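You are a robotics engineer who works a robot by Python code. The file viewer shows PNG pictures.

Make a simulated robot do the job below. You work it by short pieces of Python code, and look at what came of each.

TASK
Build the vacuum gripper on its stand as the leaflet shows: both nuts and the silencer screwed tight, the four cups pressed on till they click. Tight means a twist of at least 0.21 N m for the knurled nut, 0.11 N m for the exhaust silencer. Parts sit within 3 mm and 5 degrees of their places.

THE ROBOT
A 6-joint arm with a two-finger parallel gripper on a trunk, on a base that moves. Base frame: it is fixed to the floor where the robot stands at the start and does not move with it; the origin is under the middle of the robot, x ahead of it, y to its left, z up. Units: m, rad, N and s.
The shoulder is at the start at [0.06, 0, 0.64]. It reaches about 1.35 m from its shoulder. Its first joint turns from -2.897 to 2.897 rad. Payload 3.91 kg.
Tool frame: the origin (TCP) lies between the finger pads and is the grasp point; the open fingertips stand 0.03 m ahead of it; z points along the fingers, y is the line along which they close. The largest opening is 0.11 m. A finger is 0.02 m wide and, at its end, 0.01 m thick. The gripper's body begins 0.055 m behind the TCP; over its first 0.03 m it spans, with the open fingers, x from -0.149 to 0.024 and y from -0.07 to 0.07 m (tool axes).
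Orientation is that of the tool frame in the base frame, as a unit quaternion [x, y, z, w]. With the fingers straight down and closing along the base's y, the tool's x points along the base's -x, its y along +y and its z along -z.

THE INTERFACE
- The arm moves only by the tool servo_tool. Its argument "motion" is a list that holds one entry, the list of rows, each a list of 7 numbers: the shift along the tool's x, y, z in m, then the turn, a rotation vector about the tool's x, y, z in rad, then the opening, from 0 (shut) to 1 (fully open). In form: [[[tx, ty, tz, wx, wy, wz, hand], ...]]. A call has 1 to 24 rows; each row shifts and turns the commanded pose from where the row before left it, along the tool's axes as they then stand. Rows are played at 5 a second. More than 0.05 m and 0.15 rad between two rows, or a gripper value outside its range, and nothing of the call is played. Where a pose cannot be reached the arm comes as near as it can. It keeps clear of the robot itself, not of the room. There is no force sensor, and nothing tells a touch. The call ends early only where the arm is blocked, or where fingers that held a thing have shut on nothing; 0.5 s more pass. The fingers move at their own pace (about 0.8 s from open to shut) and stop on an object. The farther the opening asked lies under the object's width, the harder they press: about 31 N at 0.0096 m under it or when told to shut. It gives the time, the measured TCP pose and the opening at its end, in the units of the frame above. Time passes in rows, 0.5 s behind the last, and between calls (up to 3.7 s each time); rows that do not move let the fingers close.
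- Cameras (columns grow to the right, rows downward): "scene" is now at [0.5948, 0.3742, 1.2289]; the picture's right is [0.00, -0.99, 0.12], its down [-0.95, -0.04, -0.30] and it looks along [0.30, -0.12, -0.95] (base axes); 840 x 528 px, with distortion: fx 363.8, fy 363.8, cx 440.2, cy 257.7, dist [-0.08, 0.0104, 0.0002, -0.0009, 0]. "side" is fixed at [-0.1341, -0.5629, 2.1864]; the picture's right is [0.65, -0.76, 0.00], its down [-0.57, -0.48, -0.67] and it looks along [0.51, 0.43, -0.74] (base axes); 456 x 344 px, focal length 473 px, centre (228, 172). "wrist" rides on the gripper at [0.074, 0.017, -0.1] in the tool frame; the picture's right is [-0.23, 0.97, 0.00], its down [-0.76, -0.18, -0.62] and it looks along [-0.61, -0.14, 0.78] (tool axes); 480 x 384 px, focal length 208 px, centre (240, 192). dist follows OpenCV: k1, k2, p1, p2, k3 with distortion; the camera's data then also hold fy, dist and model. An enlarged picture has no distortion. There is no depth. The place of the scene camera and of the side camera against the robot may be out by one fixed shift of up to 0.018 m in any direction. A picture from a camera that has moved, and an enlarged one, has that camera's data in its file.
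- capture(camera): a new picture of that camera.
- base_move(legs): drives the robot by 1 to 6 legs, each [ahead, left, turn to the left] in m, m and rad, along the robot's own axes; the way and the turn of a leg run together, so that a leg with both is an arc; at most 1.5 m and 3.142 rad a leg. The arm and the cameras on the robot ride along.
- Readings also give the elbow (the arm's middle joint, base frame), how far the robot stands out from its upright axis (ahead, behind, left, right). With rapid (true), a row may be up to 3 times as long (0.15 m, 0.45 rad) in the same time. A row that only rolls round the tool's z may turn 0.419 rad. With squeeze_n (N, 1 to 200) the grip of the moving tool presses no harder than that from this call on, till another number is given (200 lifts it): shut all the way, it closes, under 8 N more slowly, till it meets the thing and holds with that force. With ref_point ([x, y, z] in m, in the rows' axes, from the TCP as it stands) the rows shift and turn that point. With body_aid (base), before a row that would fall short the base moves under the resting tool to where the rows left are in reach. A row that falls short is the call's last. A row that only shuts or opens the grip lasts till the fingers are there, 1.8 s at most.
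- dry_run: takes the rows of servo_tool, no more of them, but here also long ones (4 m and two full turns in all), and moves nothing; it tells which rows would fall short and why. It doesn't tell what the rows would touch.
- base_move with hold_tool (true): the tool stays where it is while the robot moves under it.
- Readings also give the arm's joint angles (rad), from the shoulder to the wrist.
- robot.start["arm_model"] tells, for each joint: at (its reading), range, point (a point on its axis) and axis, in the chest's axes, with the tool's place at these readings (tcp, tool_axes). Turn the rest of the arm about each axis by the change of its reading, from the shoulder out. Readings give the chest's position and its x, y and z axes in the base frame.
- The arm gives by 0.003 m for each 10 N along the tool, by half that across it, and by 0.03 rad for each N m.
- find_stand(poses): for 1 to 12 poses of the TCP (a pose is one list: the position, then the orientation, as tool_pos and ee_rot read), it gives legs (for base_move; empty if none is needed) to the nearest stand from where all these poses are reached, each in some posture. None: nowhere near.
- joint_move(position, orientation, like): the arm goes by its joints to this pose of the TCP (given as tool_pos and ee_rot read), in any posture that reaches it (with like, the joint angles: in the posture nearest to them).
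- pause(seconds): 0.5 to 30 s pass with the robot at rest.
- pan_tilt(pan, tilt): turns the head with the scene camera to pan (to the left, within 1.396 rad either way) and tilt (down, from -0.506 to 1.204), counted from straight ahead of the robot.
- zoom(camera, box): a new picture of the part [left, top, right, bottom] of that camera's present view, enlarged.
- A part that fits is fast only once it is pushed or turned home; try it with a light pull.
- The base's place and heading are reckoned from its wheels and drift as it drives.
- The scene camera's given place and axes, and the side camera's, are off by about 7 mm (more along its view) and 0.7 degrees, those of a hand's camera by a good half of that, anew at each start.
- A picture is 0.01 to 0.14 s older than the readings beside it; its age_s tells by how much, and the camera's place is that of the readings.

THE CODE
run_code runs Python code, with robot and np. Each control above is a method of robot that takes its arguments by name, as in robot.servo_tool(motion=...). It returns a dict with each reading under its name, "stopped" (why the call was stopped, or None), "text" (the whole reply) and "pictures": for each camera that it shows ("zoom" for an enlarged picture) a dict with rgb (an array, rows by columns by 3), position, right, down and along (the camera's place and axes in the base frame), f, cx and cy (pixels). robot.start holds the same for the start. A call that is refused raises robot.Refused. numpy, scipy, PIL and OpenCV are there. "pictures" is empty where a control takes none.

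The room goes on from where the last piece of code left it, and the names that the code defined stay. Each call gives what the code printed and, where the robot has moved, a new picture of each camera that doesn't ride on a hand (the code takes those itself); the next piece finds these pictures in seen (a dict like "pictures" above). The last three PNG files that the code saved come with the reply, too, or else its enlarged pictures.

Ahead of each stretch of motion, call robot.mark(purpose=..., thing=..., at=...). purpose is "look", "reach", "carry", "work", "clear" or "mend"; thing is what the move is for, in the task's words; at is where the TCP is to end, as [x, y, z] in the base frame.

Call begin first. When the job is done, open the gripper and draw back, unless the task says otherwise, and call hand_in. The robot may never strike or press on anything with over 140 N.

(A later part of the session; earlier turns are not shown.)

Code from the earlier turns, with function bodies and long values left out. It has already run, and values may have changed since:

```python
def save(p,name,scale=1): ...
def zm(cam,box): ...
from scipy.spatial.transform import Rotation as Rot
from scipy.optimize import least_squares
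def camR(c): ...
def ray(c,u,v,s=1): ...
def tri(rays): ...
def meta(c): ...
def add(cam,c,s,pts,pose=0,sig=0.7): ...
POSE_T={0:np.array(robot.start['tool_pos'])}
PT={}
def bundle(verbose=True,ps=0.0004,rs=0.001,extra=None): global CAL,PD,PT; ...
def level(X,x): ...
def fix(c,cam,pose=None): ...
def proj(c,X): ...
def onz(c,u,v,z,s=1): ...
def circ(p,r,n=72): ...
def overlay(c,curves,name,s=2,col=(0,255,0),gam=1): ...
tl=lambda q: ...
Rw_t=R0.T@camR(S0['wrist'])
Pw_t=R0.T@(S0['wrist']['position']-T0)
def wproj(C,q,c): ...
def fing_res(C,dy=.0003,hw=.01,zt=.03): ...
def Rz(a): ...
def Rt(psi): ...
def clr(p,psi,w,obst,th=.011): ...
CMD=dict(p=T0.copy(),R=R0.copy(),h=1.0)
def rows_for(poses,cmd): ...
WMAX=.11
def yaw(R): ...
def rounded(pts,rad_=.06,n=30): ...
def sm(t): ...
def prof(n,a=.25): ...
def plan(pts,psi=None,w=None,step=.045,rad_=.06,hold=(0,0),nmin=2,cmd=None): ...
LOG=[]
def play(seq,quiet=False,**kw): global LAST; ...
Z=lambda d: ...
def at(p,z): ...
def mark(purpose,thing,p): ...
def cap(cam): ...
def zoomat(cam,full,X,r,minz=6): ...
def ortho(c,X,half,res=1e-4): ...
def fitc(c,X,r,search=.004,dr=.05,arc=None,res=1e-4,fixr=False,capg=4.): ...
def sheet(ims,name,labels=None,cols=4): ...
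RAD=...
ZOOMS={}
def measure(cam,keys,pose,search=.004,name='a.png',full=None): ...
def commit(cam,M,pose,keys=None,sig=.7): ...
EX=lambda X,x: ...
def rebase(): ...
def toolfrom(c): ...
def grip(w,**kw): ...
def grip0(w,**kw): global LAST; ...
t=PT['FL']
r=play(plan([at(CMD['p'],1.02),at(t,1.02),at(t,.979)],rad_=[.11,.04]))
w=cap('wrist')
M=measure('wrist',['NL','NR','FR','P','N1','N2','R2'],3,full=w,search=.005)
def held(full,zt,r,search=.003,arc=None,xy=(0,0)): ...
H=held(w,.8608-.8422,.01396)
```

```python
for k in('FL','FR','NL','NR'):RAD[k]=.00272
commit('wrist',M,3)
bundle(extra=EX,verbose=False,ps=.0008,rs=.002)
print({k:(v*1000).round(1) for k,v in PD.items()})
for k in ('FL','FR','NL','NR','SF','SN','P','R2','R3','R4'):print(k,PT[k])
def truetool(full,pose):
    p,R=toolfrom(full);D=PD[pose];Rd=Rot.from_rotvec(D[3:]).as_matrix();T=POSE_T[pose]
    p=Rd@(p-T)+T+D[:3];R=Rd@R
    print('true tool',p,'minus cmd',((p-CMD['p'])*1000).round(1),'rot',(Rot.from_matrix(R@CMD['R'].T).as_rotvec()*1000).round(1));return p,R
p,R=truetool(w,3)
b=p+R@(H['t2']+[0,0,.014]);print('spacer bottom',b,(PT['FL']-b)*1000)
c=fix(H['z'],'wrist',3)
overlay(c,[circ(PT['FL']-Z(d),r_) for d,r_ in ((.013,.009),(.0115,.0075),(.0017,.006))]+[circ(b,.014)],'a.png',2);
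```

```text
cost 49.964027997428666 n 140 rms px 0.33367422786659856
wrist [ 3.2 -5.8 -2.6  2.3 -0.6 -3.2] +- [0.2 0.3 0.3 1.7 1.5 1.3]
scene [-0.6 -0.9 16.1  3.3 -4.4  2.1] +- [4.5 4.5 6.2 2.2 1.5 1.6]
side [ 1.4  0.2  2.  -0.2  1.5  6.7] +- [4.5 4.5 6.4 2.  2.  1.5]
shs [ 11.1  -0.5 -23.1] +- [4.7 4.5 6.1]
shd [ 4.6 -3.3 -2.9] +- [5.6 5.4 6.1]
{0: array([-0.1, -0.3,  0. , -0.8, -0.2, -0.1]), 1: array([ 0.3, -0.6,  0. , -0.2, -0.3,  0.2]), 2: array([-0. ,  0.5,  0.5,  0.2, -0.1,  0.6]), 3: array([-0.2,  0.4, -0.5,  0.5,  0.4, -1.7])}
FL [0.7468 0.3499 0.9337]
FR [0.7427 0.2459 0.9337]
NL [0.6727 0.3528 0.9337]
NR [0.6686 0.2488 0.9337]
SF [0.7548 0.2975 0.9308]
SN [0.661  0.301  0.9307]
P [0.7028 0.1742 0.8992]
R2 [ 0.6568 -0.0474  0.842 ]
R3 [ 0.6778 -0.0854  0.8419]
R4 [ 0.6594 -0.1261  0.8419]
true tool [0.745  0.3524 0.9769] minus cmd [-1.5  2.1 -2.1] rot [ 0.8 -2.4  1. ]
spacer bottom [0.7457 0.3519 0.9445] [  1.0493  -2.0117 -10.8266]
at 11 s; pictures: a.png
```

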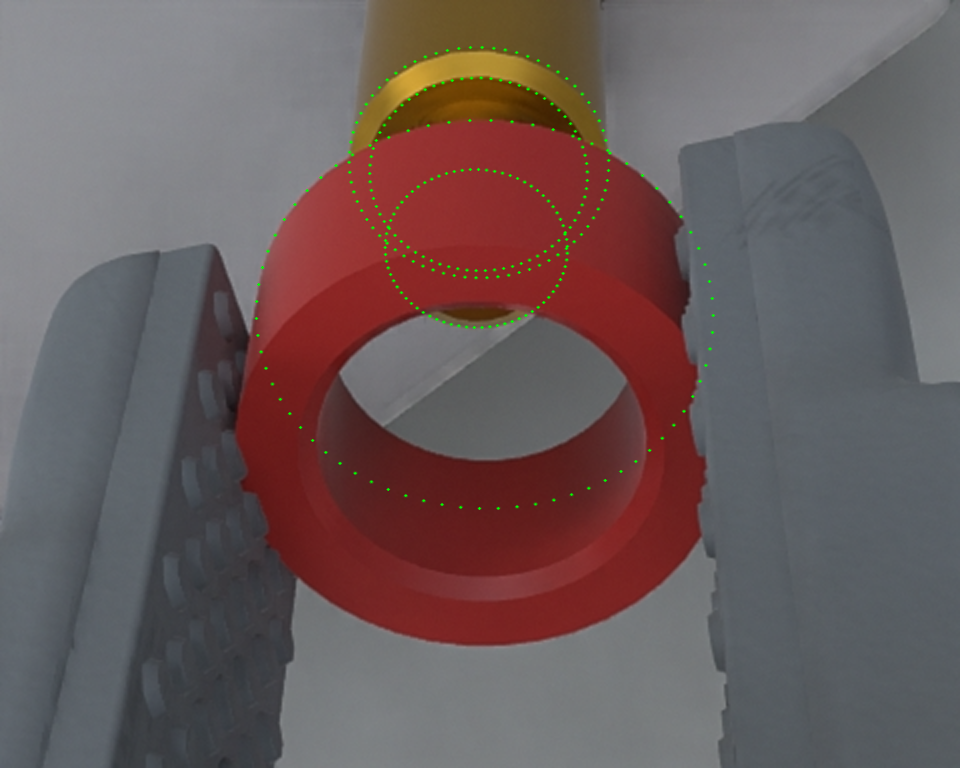

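```python
d=PT['FL']-b
q=CMD['p']+[d[0],d[1],0]
r=play(plan([q-Z(.012),q-Z(.050)],step=.012,rad_=.005))
w=cap('wrist');save(w,'b.png',2)
M=measure('wrist',['NL','NR','FR'],4,full=w,search=.004,name=None)
H=held(w,.0184,.01396);save(H['z'],'a.png',2)
```

```text
t 13.4 rows 8 cmd [0.7475 0.3483 0.929 ] err mm [-2.7  2.7 -1.5] rot mrad [ 1.9 -0.5  1.6] w 0.0267 q7 0.995
NL d mm [ 0.76 -0.53] r 2.75 q 1.0
NR d mm [ 0.91 -0.65] r 2.76 q 1.0
FR d mm [-2.81  2.97] r 4.26 q 0.12
held: at given z [-1.08 -0.23 18.4 ] r 13.89 by size [-1.5  -0.35 19.01] q 0.49
at 13 s; pictures: scene, side, b.png, a.png
```

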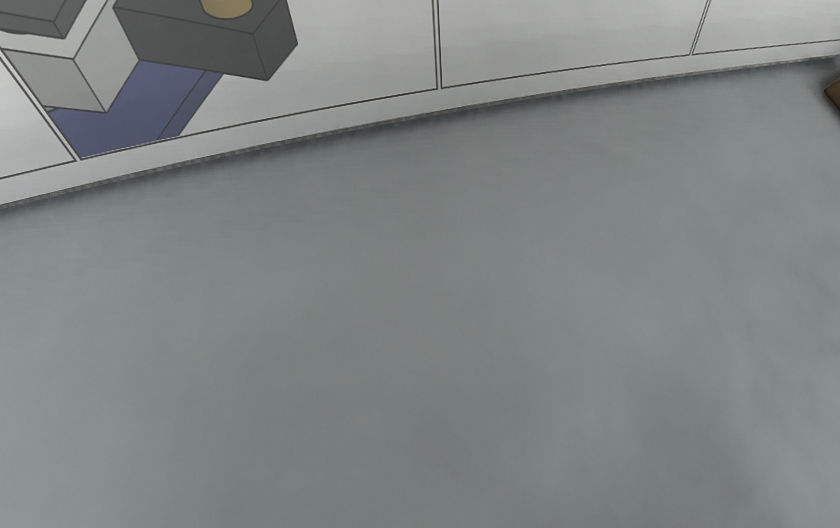

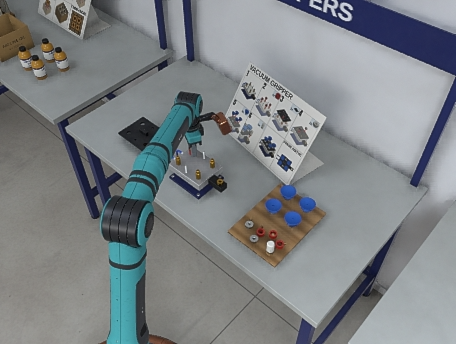

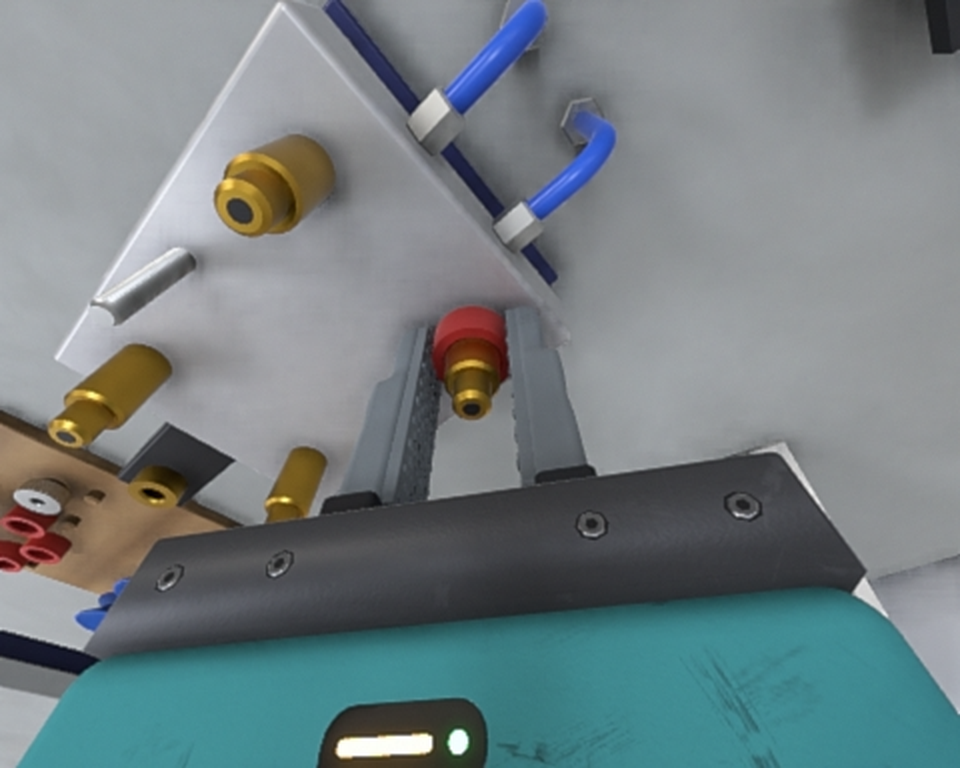

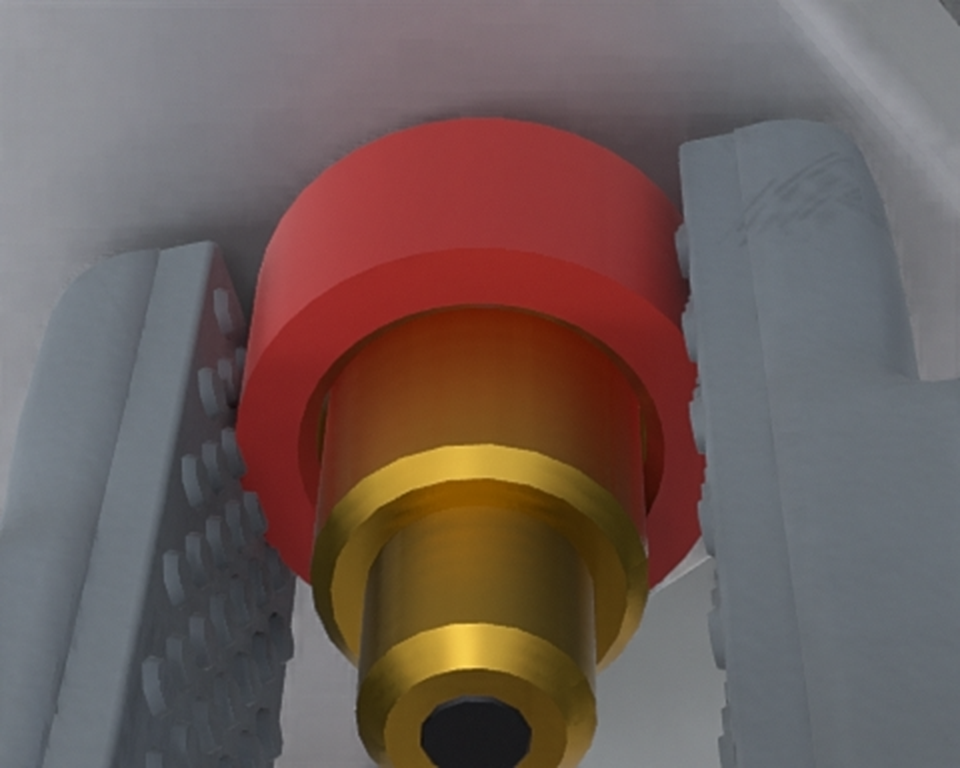

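```python
M=measure('wrist',['NL','NR','FL','P','N1'],4,full=w,search=.004,name=None);commit('wrist',M,4,[k for k in M if M[k]['q']>.7])
def pnp(full,M,pose,keys=None,ps=.001,rs=.002,qmin=.6):
    POSE_T.setdefault(pose,np.array(LAST['tool_pos']));keys=[k for k in (keys or M) if M[k]['q']>qmin]
    def res(D):
        PD[pose]=D
        return np.concatenate([(proj(fix(meta(M[k]['z']),'wrist',pose),PT[k])-M[k]['uv'])/1. for k in keys]+[D/([ps]*3+[rs]*3)])
    s=least_squares(res,np.zeros(6),x_scale=.001);PD[pose]=s.x;print('pnp',keys,s.fun[:-6].round(1),(s.x*1000).round(1))
    return truetool(full,pose)
p,R=pnp(w,M,4)
CMD['p']=CMD['p']+[.0005+.00025-.001,.0015-.0003,-.0021];CMD['R']=Rot.from_rotvec([-.004,-.003,0]).as_matrix()@CMD['R']
mark('clear','red spacer',at(CMD['p'],.99))
grip0(.038)
g=PT['R3']
mark('reach','red spacer',at(g,.861))
r=play(plan([at(CMD['p'],1.02),at(g,1.0),at(g,.905)],psi=np.radians(-85),rad_=[.05,.07],hold=(.045,.02)))
w=cap('wrist');save(w,'b.png',2)
M=measure('wrist',['R2','R3','R4','N1','N2','pg1','pg2'],5,full=w)
```

```text
NL d mm [ 0.76 -0.53] r 2.75 q 1.0
NR d mm [ 0.91 -0.65] r 2.76 q 1.0
FL d mm [ 1.07 -0.51] r 2.73 q 0.91
P d mm [ 1.14 -0.59] r 11.02 q 0.97
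N1 d mm [1.53 0.07] r 14.04 q 0.95
pnp ['NL', 'NR', 'FL', 'P', 'N1'] [-0.1  0.   0.1  0.2  0.  -0.2  0.1 -0.2 -0.4  0. ] [-0.8  0.2 -0.4 -1.1  1.2 -1.5]
true tool [0.7462 0.3502 0.9278] minus cmd [-1.3  1.9 -1.2] rot [ 2.6 -1.7  0.8]
grip 0.0376 None t 14.1
t 18.4 rows 17 cmd [ 0.6778 -0.0854  0.905 ] err mm [-0.1  0.7  0.8] rot mrad [-0.1  2.8 -3.8] w 0.0376 q7 1.349
R2 d mm [-1.63 -0.88] r 14.15 q 0.98
R3 d mm [-1.52 -1.14] r 14.15 q 0.95
R4 d mm [-1.75 -1.53] r 14.16 q 0.8
N1 d mm [-1.58 -0.5 ] r 14.15 q 0.76
N2 d mm [-1.89 -0.81] r 14.16 q 0.98
pg1 d mm [ 3.75 -4.03] r 2.99 q 0.37
pg2 d mm [-1.63 -0.61] r 3.56 q 1.0
at 18 s; pictures: scene, side, b.png, a.png
```

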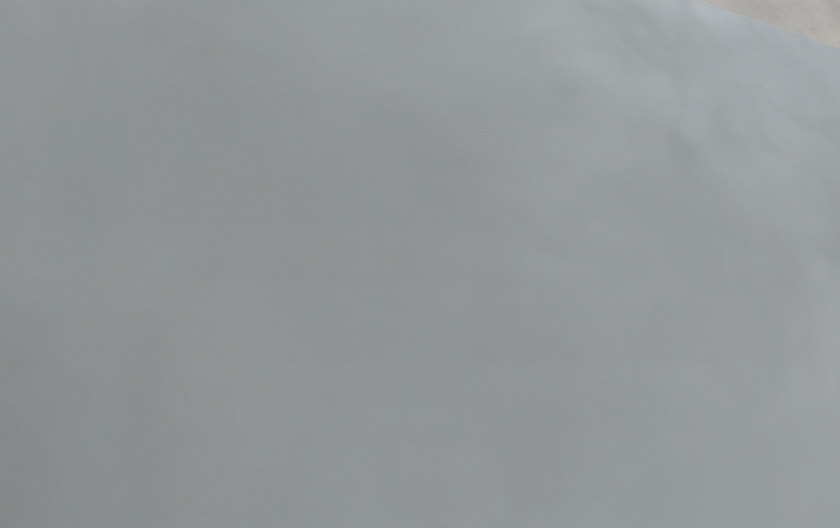

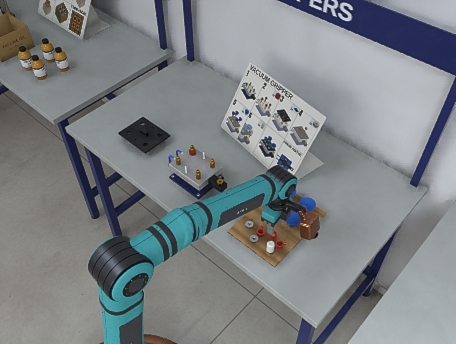

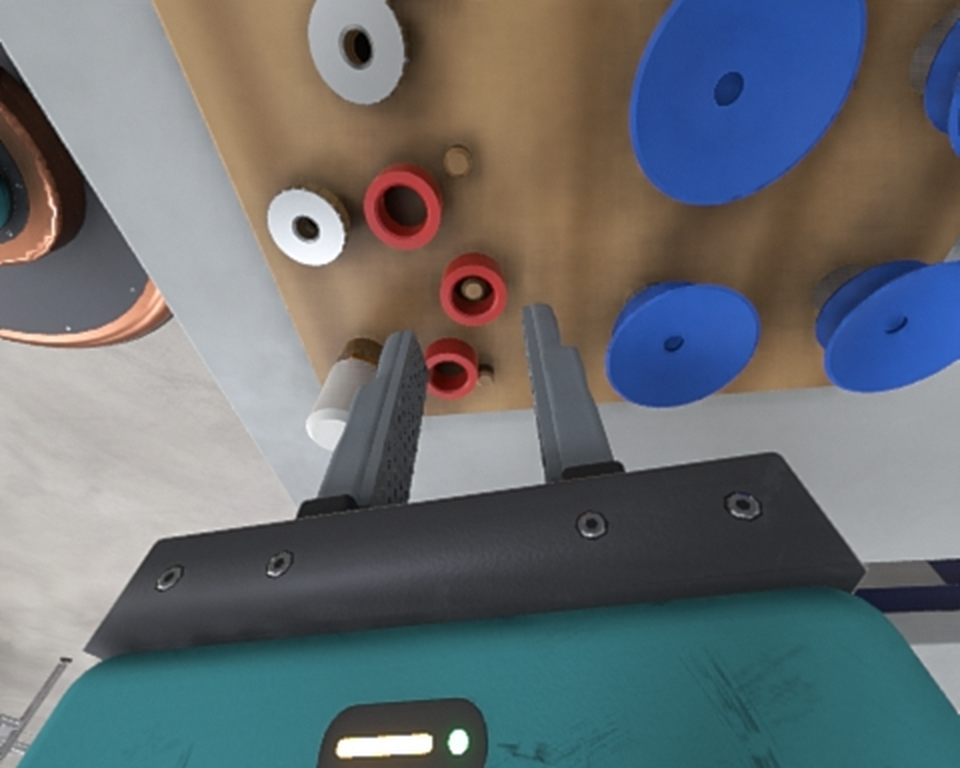

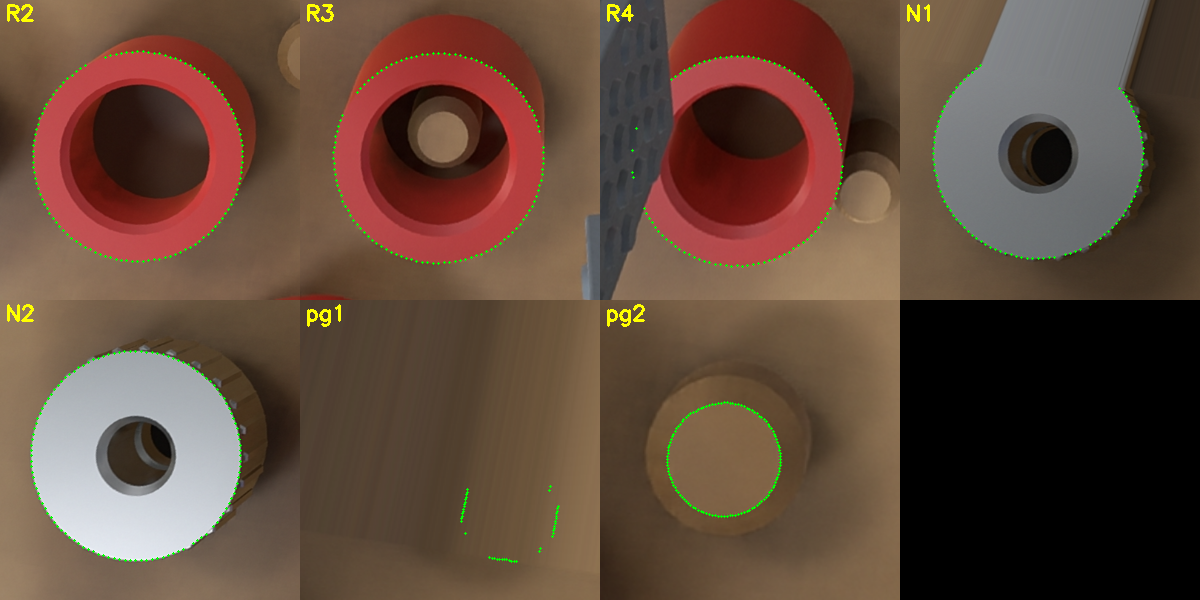

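```python
M.pop('pg1');M.update(measure('wrist',['C2','C3','C4'],5,full=w,name='c.png'))
commit('wrist',M,5,[k for k in M if M[k]['q']>.7])
w5_c=zoomat('wrist',w,PT['C4'],.04)
bundle(extra=EX,verbose=False,ps=.0009,rs=.002)
p,R=truetool(w,5)
e=p-CMD['p'];g=PT['R3']-e
r=play(plan([at(g,.885),at(g,g[2]+.0185)],step=.02,rad_=.02))
r=grip0(0)
assert .022<r['width']<.03
t=PT['FR']
mark('carry','red spacer',at(t,.927))
r=play(plan([at(CMD['p'],1.02),at(t,1.02),at(t,.979)],psi=np.radians(-40),rad_=[.10,.04],hold=(.04,.02)))
w=cap('wrist');save(w,'b.png',2)
M=measure('wrist',['NL','NR','P','N1'],6,full=w,search=.005)
H=held(w,.0184,.01396)
```

```text
C2 d mm [-0.14 -1.24] r 4.0 q 1.0
C3 d mm [-0.92 -0.48] r 4.01 q 1.0
C4 d mm [-0.9  -1.05] r 3.99 q 1.0
cost 53.6716703866477 n 154 rms px 0.32775530592766344
wrist [ 3.4 -5.7 -2.7  2.6 -1.9 -2.7] +- [0.2 0.3 0.2 1.5 1.3 1.2]
scene [-0.6 -0.9 16.1  2.6 -3.5  2.9] +- [4.5 4.5 6.2 2.1 1.4 1.5]
side [ 1.2  0.2  2.1 -0.1  1.9  7.2] +- [4.5 4.5 6.4 1.9 1.8 1.4]
shs [ 11.1  -0.6 -23.1] +- [4.7 4.5 6.1]
shd [ 4.3 -2.8 -3.1] +- [5.5 5.3 6.1]
true tool [ 0.6777 -0.0863  0.9062] minus cmd [-0.1 -0.9  1.2] rot [ 0.3  0.7 -4.3]
t 19.6 rows 4 cmd [ 0.6775 -0.0846  0.8596] err mm [-0.2  2.1  0.2] rot mrad [-0.1  2.8 -3.8] w 0.0373 q7 1.351
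grip 0.027 None t 20.6
t 24.8 rows 15 cmd [0.7426 0.2457 0.979 ] err mm [-0.9  0.4 -1.7] rot mrad [ 1.2 -2.6  0.2] w 0.027 q7 1.044
NL d mm [ 4.99 -2.2 ] r 2.37 q 0.26
NR d mm [-0.75 -0.63] r 2.74 q 1.0
P d mm [-0.54 -0.82] r 11.1 q 0.98
N1 d mm [-0.41 -1.53] r 14.13 q 0.94
held: at given z [-1.17 -0.33 18.4 ] r 14.07 by size [-0.52 -0.16 17.45] q 0.77
at 25 s; pictures: scene, side, c.png, b.png, a.png
```

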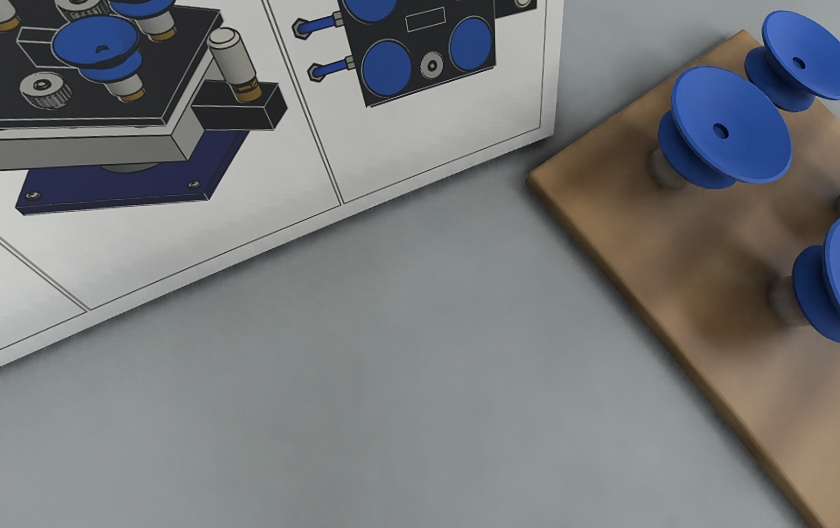

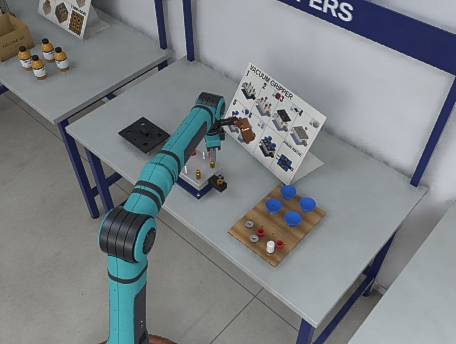

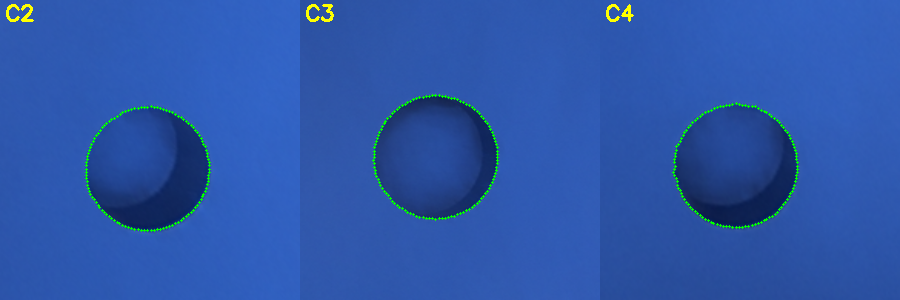

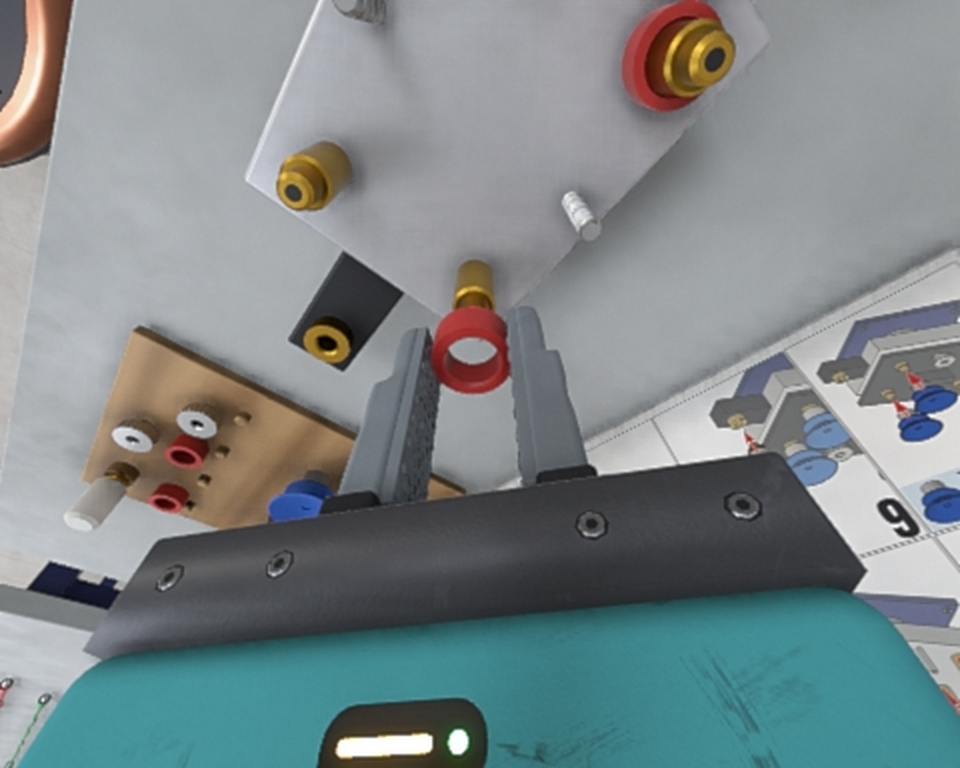

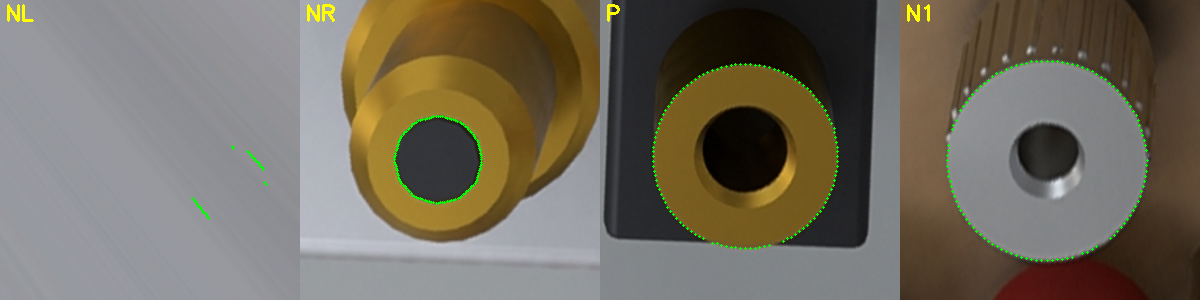

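```python
for k in('C1','C2','C3','C4'):RAD[k]=.00396
def inview(full,X,m=8):
    c=fix(full,'wrist');u,v=proj(c,X)
    return (np.asarray(X)-c['position'])@c['along']>0 and m<u<480-m and m<v<(282-u*.14-m if 60<u<420 else 300)
NP=[6]
def locate(keys,search=.005,new=True,name='a.png'):
    global w,M
    if new: NP[0]+=1;w=cap('wrist')
    M=measure('wrist',[k for k in keys if inview(w,PT[k])],NP[0],full=w,search=search,name=name)
    good=[k for k in M if M[k]['q']>.7 and abs(M[k]['r']/RAD[k]-1)<.05]
    commit('wrist',M,NP[0],good)
    return pnp(w,M,NP[0],good)
p,R=locate(['FL','NR','P','N1','N2','SF'],new=False)
def seat_spacer(k):
    b=p+R@(H['t2']+[0,0,.014]);d=PT[k]-b;print('offset',d*1000)
    assert np.hypot(*d[:2])<.005
    q=CMD['p']+[d[0],d[1],0]
    play(plan([q-Z(.012),q+Z(d[2]-.040+.0003)],step=.014,rad_=.005))
seat_spacer('FR')
p,R=locate(['FL','NR','P','N1','N2','SF','FR'],name='c.png');save(w,'b.png',2)
print('spacer bottom',p+R@(H['t2']+[0,0,.014]))
```

```text
FL d mm [-0.75 -0.2 ] r 2.74 q 1.0
NR d mm [-0.75 -0.63] r 2.74 q 1.0
P d mm [-0.54 -0.82] r 11.1 q 0.98
N1 d mm [-0.41 -1.53] r 14.13 q 0.94
N2 d mm [-0.43 -1.6 ] r 14.12 q 0.98
SF d mm [-0.37 -0.43] r 3.04 q 0.85
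pnp ['FL', 'NR', 'P', 'N1', 'N2', 'SF'] [ 0.6  0.9 -0.2  0.2  0.   0.2  0.2 -0.2 -0.1  0.1 -0.6 -1.4] [ 0.7  0.3 -0.5  0.8  0.3 -1.4]
true tool [0.7423 0.2457 0.9785] minus cmd [-0.3 -0.1 -0.5] rot [ 2.  -3.1  1.6]
offset [ -0.1285   0.4749 -13.1661]
t 26.8 rows 8 cmd [0.7425 0.2462 0.9261] err mm [-0.4  0.2 -1.3] rot mrad [ 1.2 -2.6  0.2] w 0.027 q7 1.044
FL d mm [0.42 0.45] r 2.73 q 1.0
NR d mm [0.74 0.57] r 2.73 q 1.0
P d mm [0.69 0.49] r 11.04 q 0.97
N1 d mm [ 0.64 -0.23] r 14.13 q 0.95
N2 d mm [ 0.61 -0.33] r 14.11 q 0.98
SF d mm [0.88 0.47] r 3.01 q 0.95
FR d mm [0.57 0.65] r 2.72 q 0.9
pnp ['FL', 'NR', 'P', 'N1', 'N2', 'SF', 'FR'] [ 1.   1.5 -0.4 -0.2  0.   0.4  0.4 -0.1  0.1  0.1 -1.4 -2.6  0.4  0.9] [-0.7 -0.5  0.   1.5  0.2 -0.3]
true tool [0.7427 0.2466 0.9254] minus cmd [ 0.2  0.4 -0.7] rot [1.9 0.3 2.1]
spacer bottom [0.743  0.2462 0.8939]
at 27 s; pictures: scene, side, a.png, c.png, b.png
```

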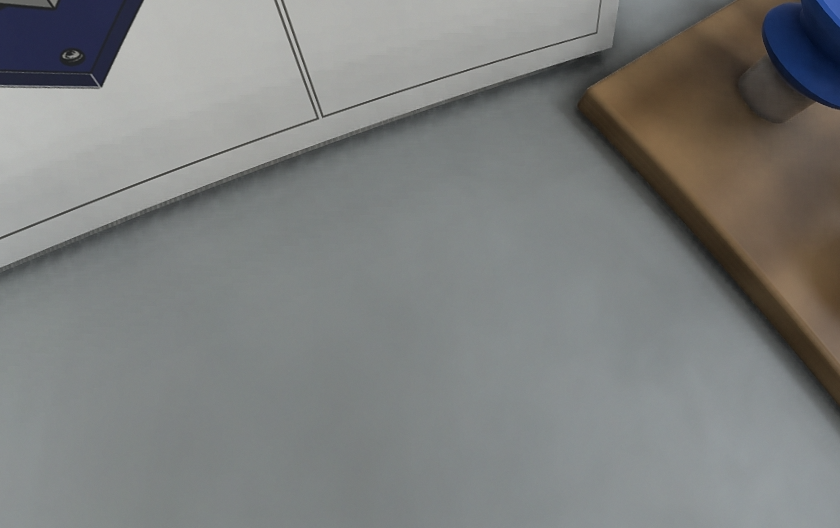

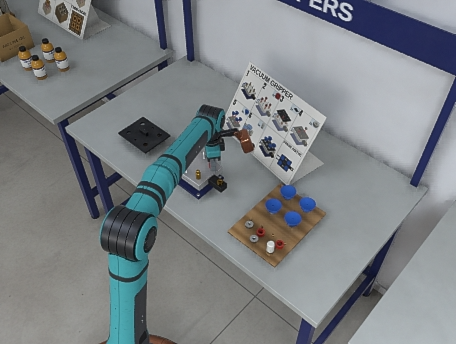

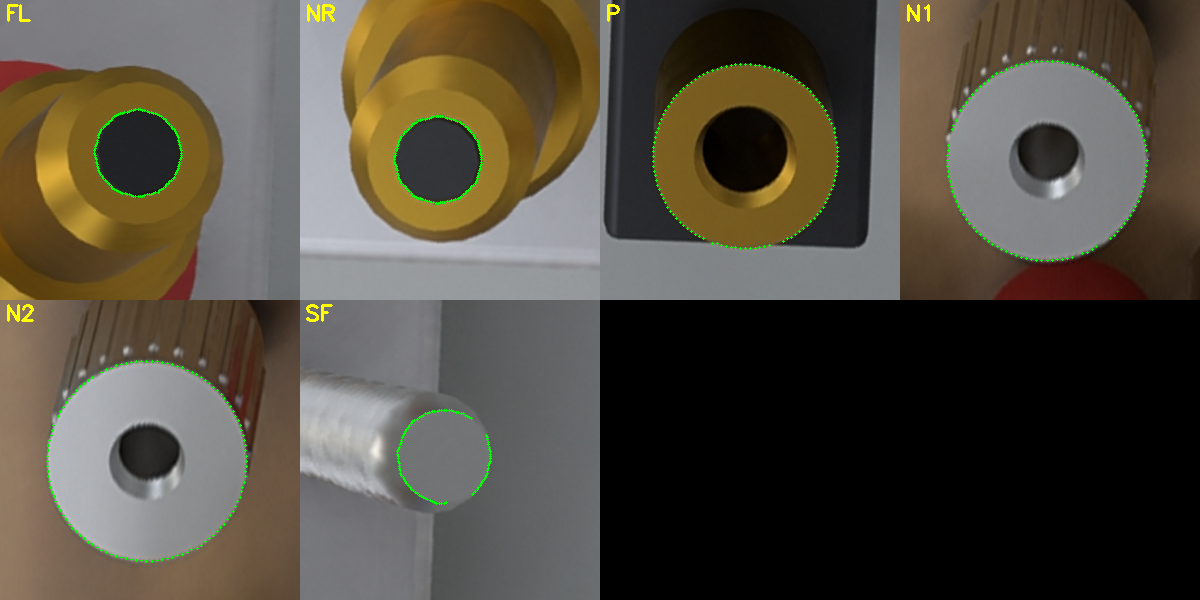

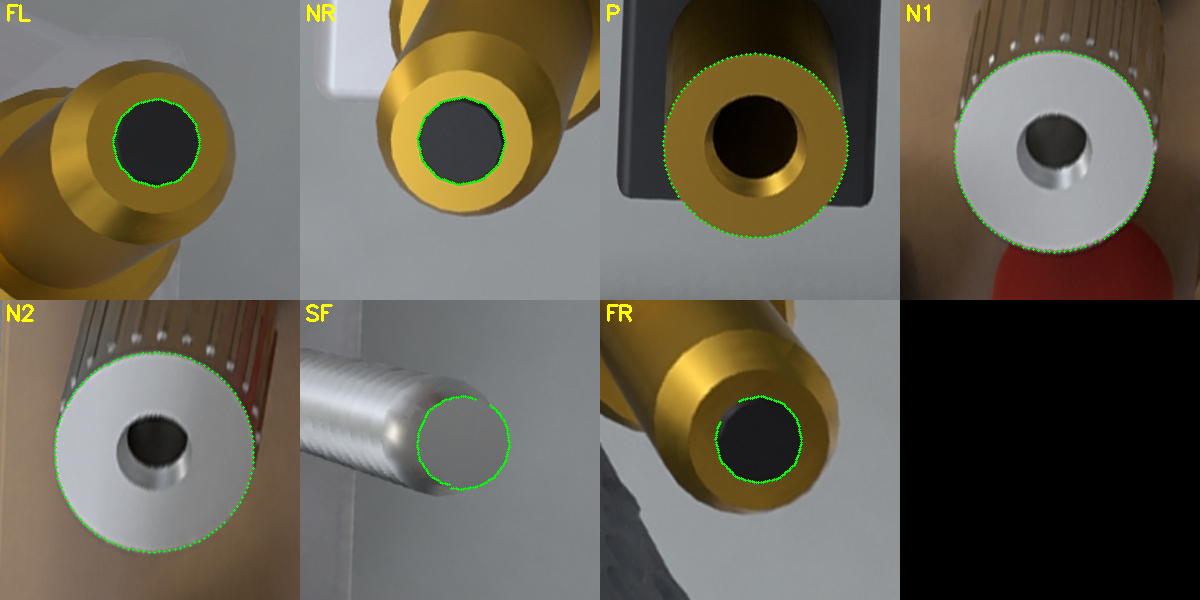

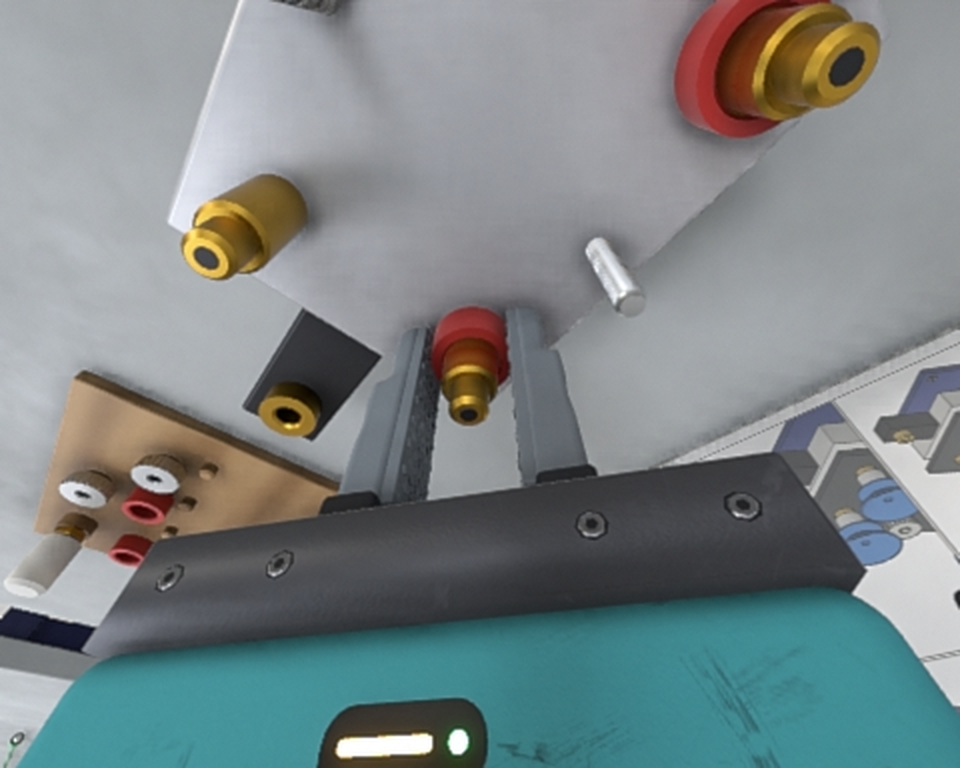

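```python
mark('clear','red spacer',at(CMD['p'],.99))
grip0(.038)
g=PT['R4']
mark('reach','red spacer',at(g,.861))
r=play(plan([at(CMD['p'],1.02),at(g,1.0),at(g,.905)],psi=np.radians(-28),rad_=[.05,.07],hold=(.045,.02)))
p,R=locate(['R2','R4','N1','N2','pg2','SIL']);save(w,'b.png',2)
```

```text
grip 0.0381 None t 27.4
t 31.9 rows 16 cmd [ 0.6589 -0.1262  0.905 ] err mm [-0.5  0.5 -1.7] rot mrad [ 0.   0.  -0.3] w 0.0381 q7 0.279
R2 d mm [-0.37  1.03] r 14.11 q 0.95
R4 d mm [-0.41  0.69] r 14.08 q 0.95
N1 d mm [-0.32  1.28] r 14.12 q 0.59
N2 d mm [-0.5   1.04] r 14.11 q 0.68
pg2 d mm [0.28 1.54] r 3.54 q 1.0
SIL d mm [-0.55  0.7 ] r 9.52 q 0.98
pnp ['R2', 'R4', 'pg2', 'SIL'] [ 2.4  0.   0.8  0.5 -2.6 -0.6 -0.4  0.2] [ 0.7 -1.  -1.  -1.7  1.   1. ]
true tool [ 0.6601 -0.1273  0.9036] minus cmd [ 1.2 -1.1 -1.4] rot [-0.5 -1.3  1.1]
at 32 s; pictures: scene, side, a.png, b.png
```

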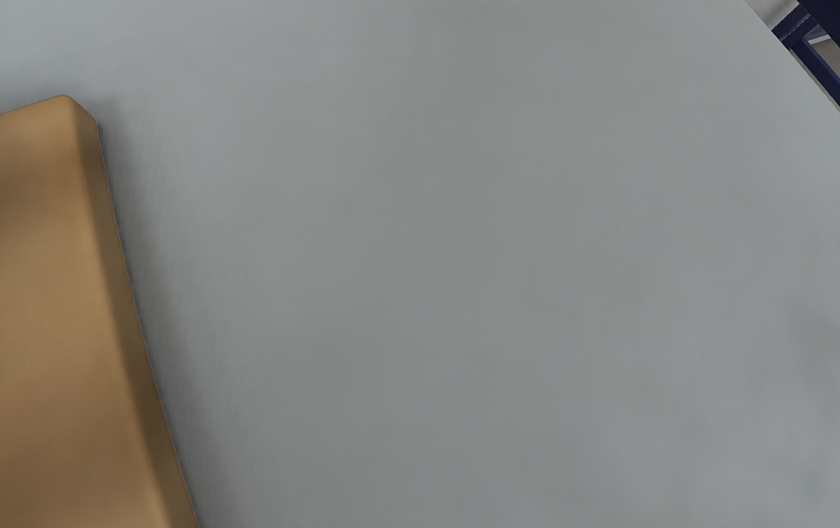

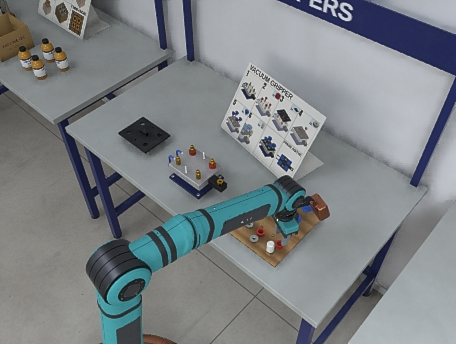

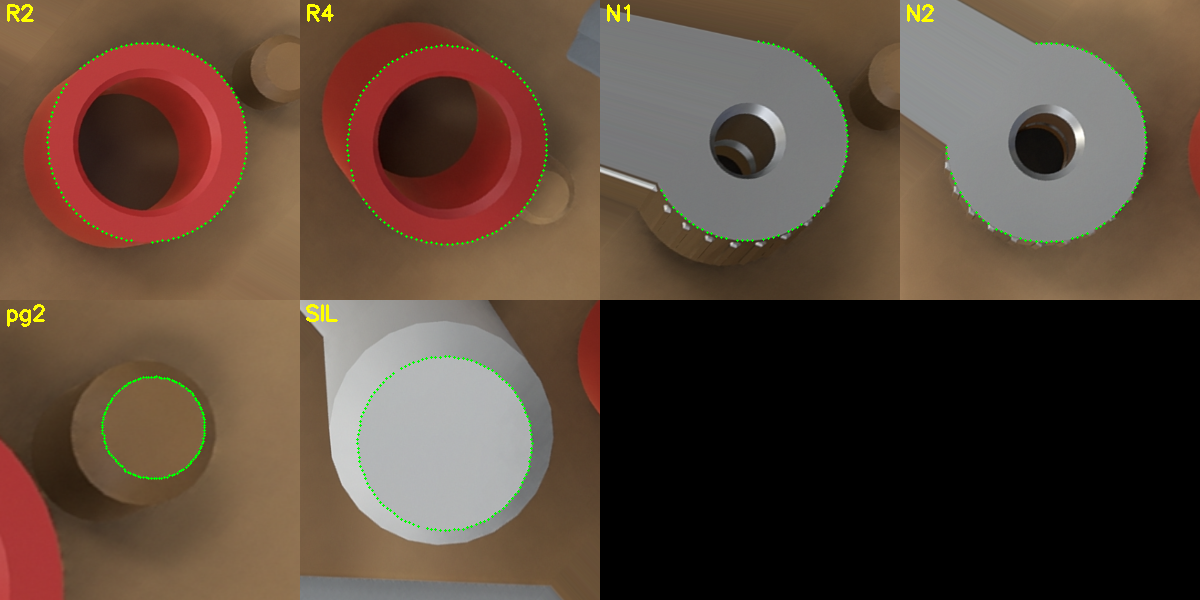

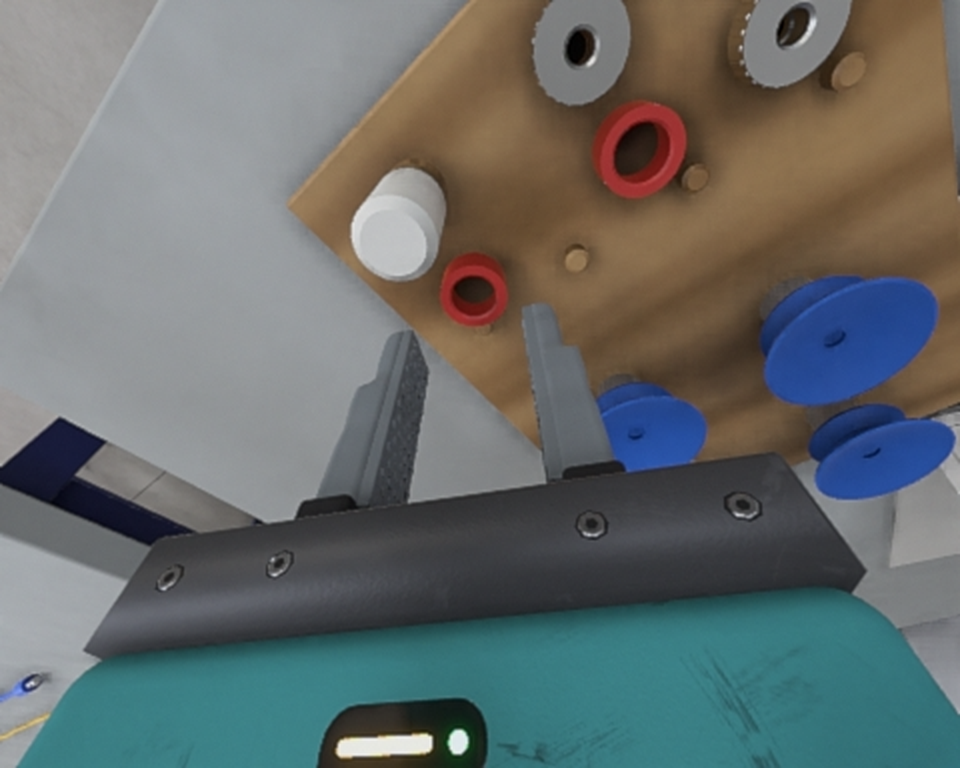

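```python
e=p-CMD['p'];g=PT['R4']-e
r=play(plan([at(g,.885),at(g,g[2]+.0188)],step=.02,rad_=.02))
r=grip0(0)
assert .022<r['width']<.03
t=PT['NL']
mark('carry','red spacer',at(t,.927))
r=play(plan([at(CMD['p'],1.02),at(t,1.02),at(t,.979)],psi=np.radians(-10),rad_=[.10,.04],hold=(.06,.02)))
p,R=locate(['FL','NR','P','N1','N2','SN','FR']);save(w,'b.png',2)
H=held(w,.0184,.01396);b=p+R@(H['t2']+[0,0,.014]);print((PT['NL']-b)*1000)
overlay(fix(H['z'],'wrist',NP[0]),[circ(PT['NL']-Z(d),r_) for d,r_ in ((.0125,.009),(.0017,.006))]+[circ(b,.014)],'c.png',1.5);
```

```text
t 33.2 rows 4 cmd [ 0.6577 -0.1251  0.8625] err mm [ 1.2  2.7 -1.1] rot mrad [ 1.9 -0.5 -0.3] w 0.0381 q7 0.283
grip 0.0269 None t 34.1
t 39.0 rows 18 cmd [0.6727 0.3527 0.979 ] err mm [-1.7  1.2  0.3] rot mrad [0.2 2.  0.3] w 0.0268 q7 0.698
FL d mm [-2.89 -3.6 ] r 2.5 q 0.29
NR d mm [ 1.18 -0.52] r 2.71 q 1.0
P d mm [ 1.23 -0.53] r 11.02 q 0.97
N1 d mm [ 1.28 -0.43] r 14.06 q 0.98
SN d mm [-3.73  3.54] r 2.67 q 0.32
FR d mm [ 0.78 -4.68] r 2.18 q 0.32
pnp ['NR', 'P', 'N1'] [-0.  -0.2  0.1 -0.  -0.2  0. ] [-0.9  0.3 -0.3 -0.4  0.4 -0.7]
true tool [0.6713 0.352  0.9798] minus cmd [-1.3 -0.7  0.8] rot [ 2.7 -0.7 -1.1]
held: at given z [ 0.05  0.12 18.4 ] r 13.78 by size [-0.96 -0.15 19.89] q 0.79
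[  0.4082   0.877  -12.0029]
at 39 s; pictures: scene, side, a.png, b.png, c.png
```

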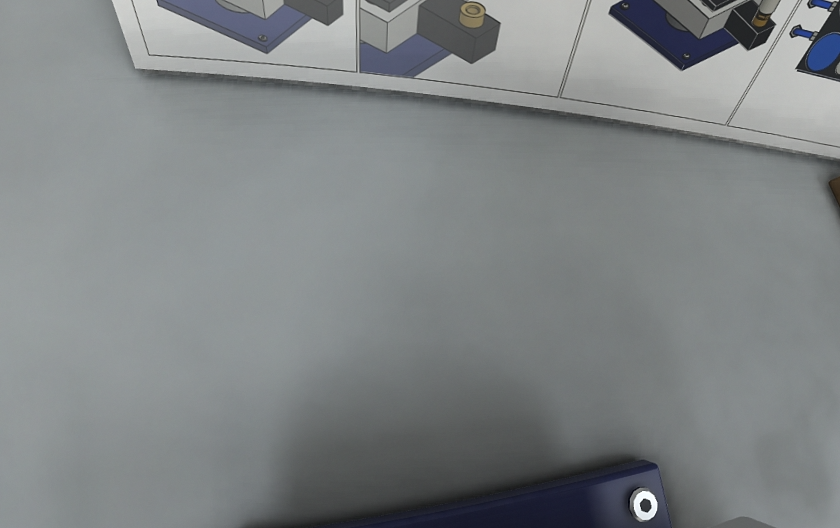

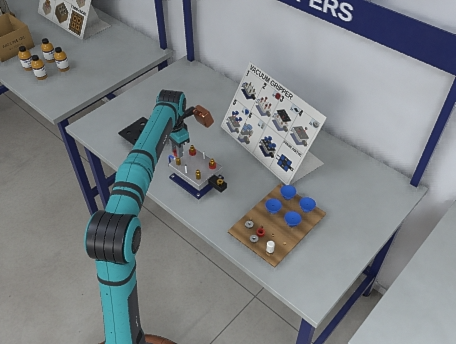

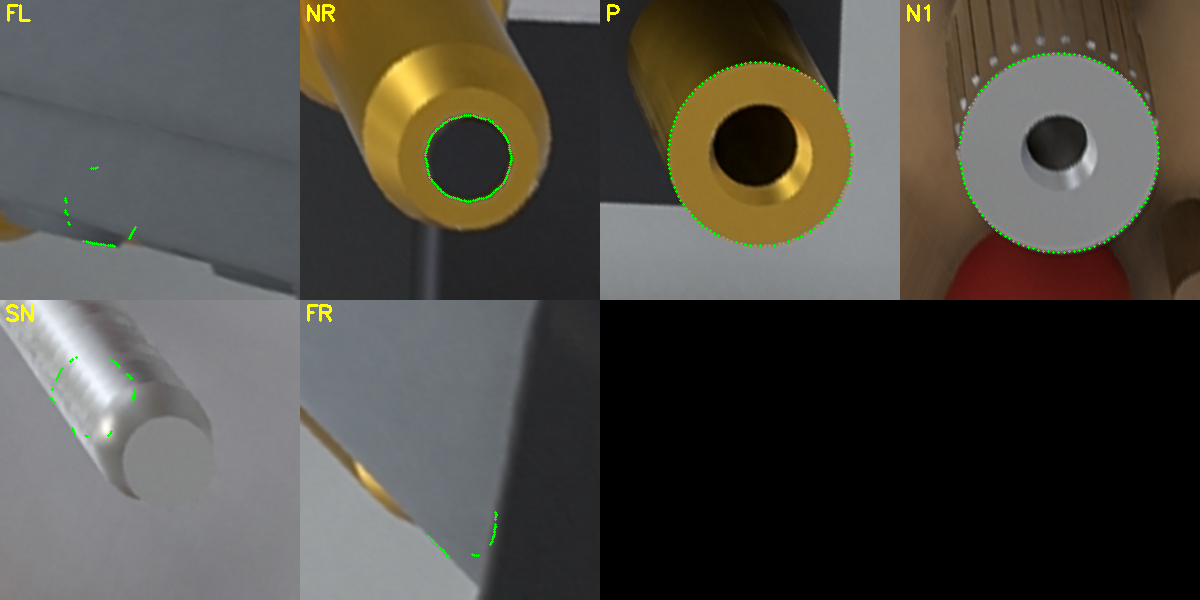

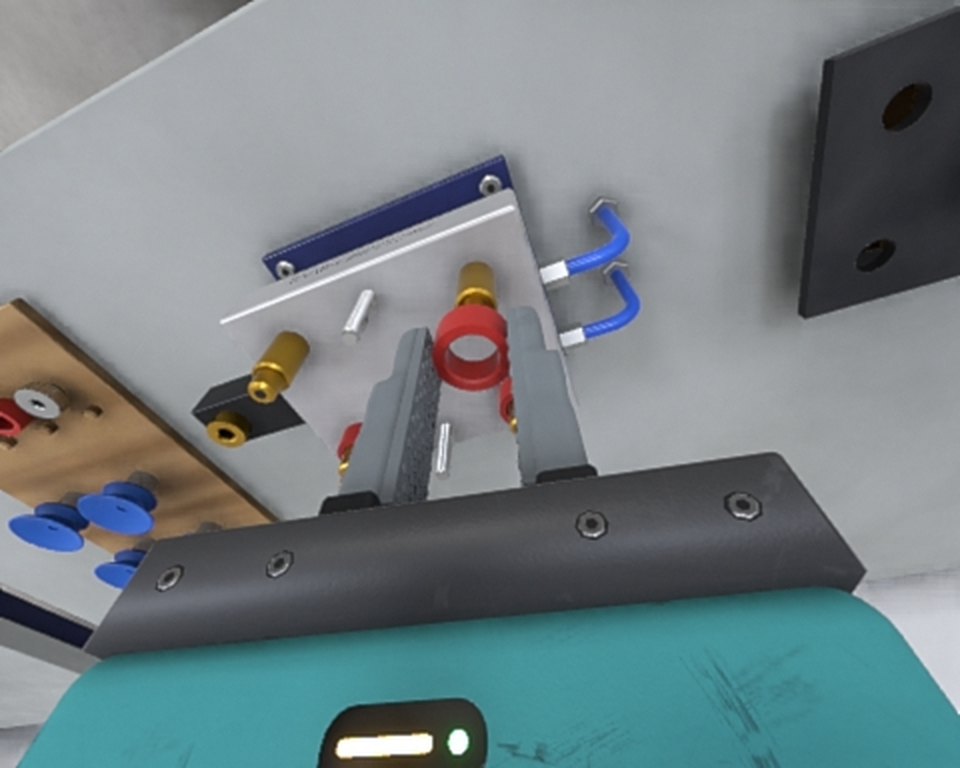

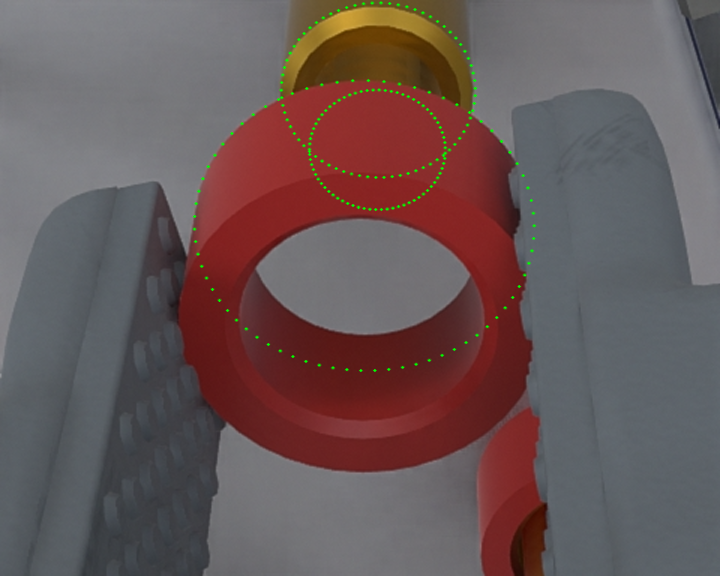

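```python
w9=w
Mx=measure('wrist',['SN','SF'],NP[0],full=w,search=.0018,name=None)
seat_spacer('NL')
p,R=locate(['NL','NR','P','N1'],name=None,search=.003);save(w,'c.png',2)
H2=held(w,H['t2'][2],.01396)
zb=(p+R@(H['t2']+[0,0,.014]))[2];print('bottom',zb)
assert zb<.896 and np.linalg.norm(H2['t']-H['t2'])<.001
mark('clear','red spacer',at(CMD['p'],.99))
grip0(.037)
g=PT['R2']
mark('reach','red spacer',at(g,.861))
r=play(plan([at(CMD['p'],1.02),at(g,1.0),at(g,.905)],psi=0.,rad_=[.05,.07],hold=(.045,.02)))
p,R=locate(['R2','N1','N2','pg1','SIL']);save(w,'b.png',2)
```

```text
SN d mm [ 1.23 -0.84] r 3.03 q 0.82
SF d mm [-1.43  1.14] r 2.87 q 0.48
offset [  0.4082   0.877  -12.0029]
t 41.1 rows 8 cmd [0.6731 0.3535 0.9273] err mm [-1.7  0.2  0.8] rot mrad [0.2 2.  0.3] w 0.0268 q7 0.7
NL d mm [ 0.43 -0.23] r 2.73 q 0.83
NR d mm [ 0.38 -0.53] r 2.76 q 1.0
P d mm [ 0.42 -0.67] r 11.06 q 0.97
pnp ['NL', 'NR', 'P'] [-0.  -0.1 -0.   0.1  0.1 -0.1] [-0.2  0.1 -0.3  0.1  0.1  0.2]
true tool [0.6721 0.3534 0.9278] minus cmd [-1.  -0.1  0.5] rot [ 1.9  1.9 -0.4]
held: at given z [-1.39 -0.32 19.89] r 13.87 by size [-1.88 -0.46 20.61] q 0.52
bottom 0.8939477903633003
grip 0.0367 None t 41.7
t 45.8 rows 16 cmd [ 0.6565 -0.0475  0.905 ] err mm [-0.5 -1.4  0.8] rot mrad [-2.  2. -2.] w 0.0367 q7 -0.079
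R2 d mm [-0.66  2.11] r 14.07 q 0.95
N1 d mm [-0.57  2.19] r 14.08 q 0.88
N2 d mm [-0.67  2.15] r 14.07 q 0.82
pg1 d mm [0.04 2.99] r 3.53 q 0.95
SIL d mm [-0.74  2.02] r 9.49 q 0.87
pnp ['R2', 'N1', 'N2', 'pg1', 'SIL'] [ 1.1  0.7  1.8  0.3  0.5  0.  -3.2 -1.4 -0.6  0.3] [ 0.9 -2.1 -0.5 -3.1  1.5 -0.5]
true tool [ 0.657  -0.0498  0.9055] minus cmd [ 0.5 -2.3  0.5] rot [-3.5  2.9 -3.9]
at 46 s; pictures: scene, side, c.png, a.png, b.png
```

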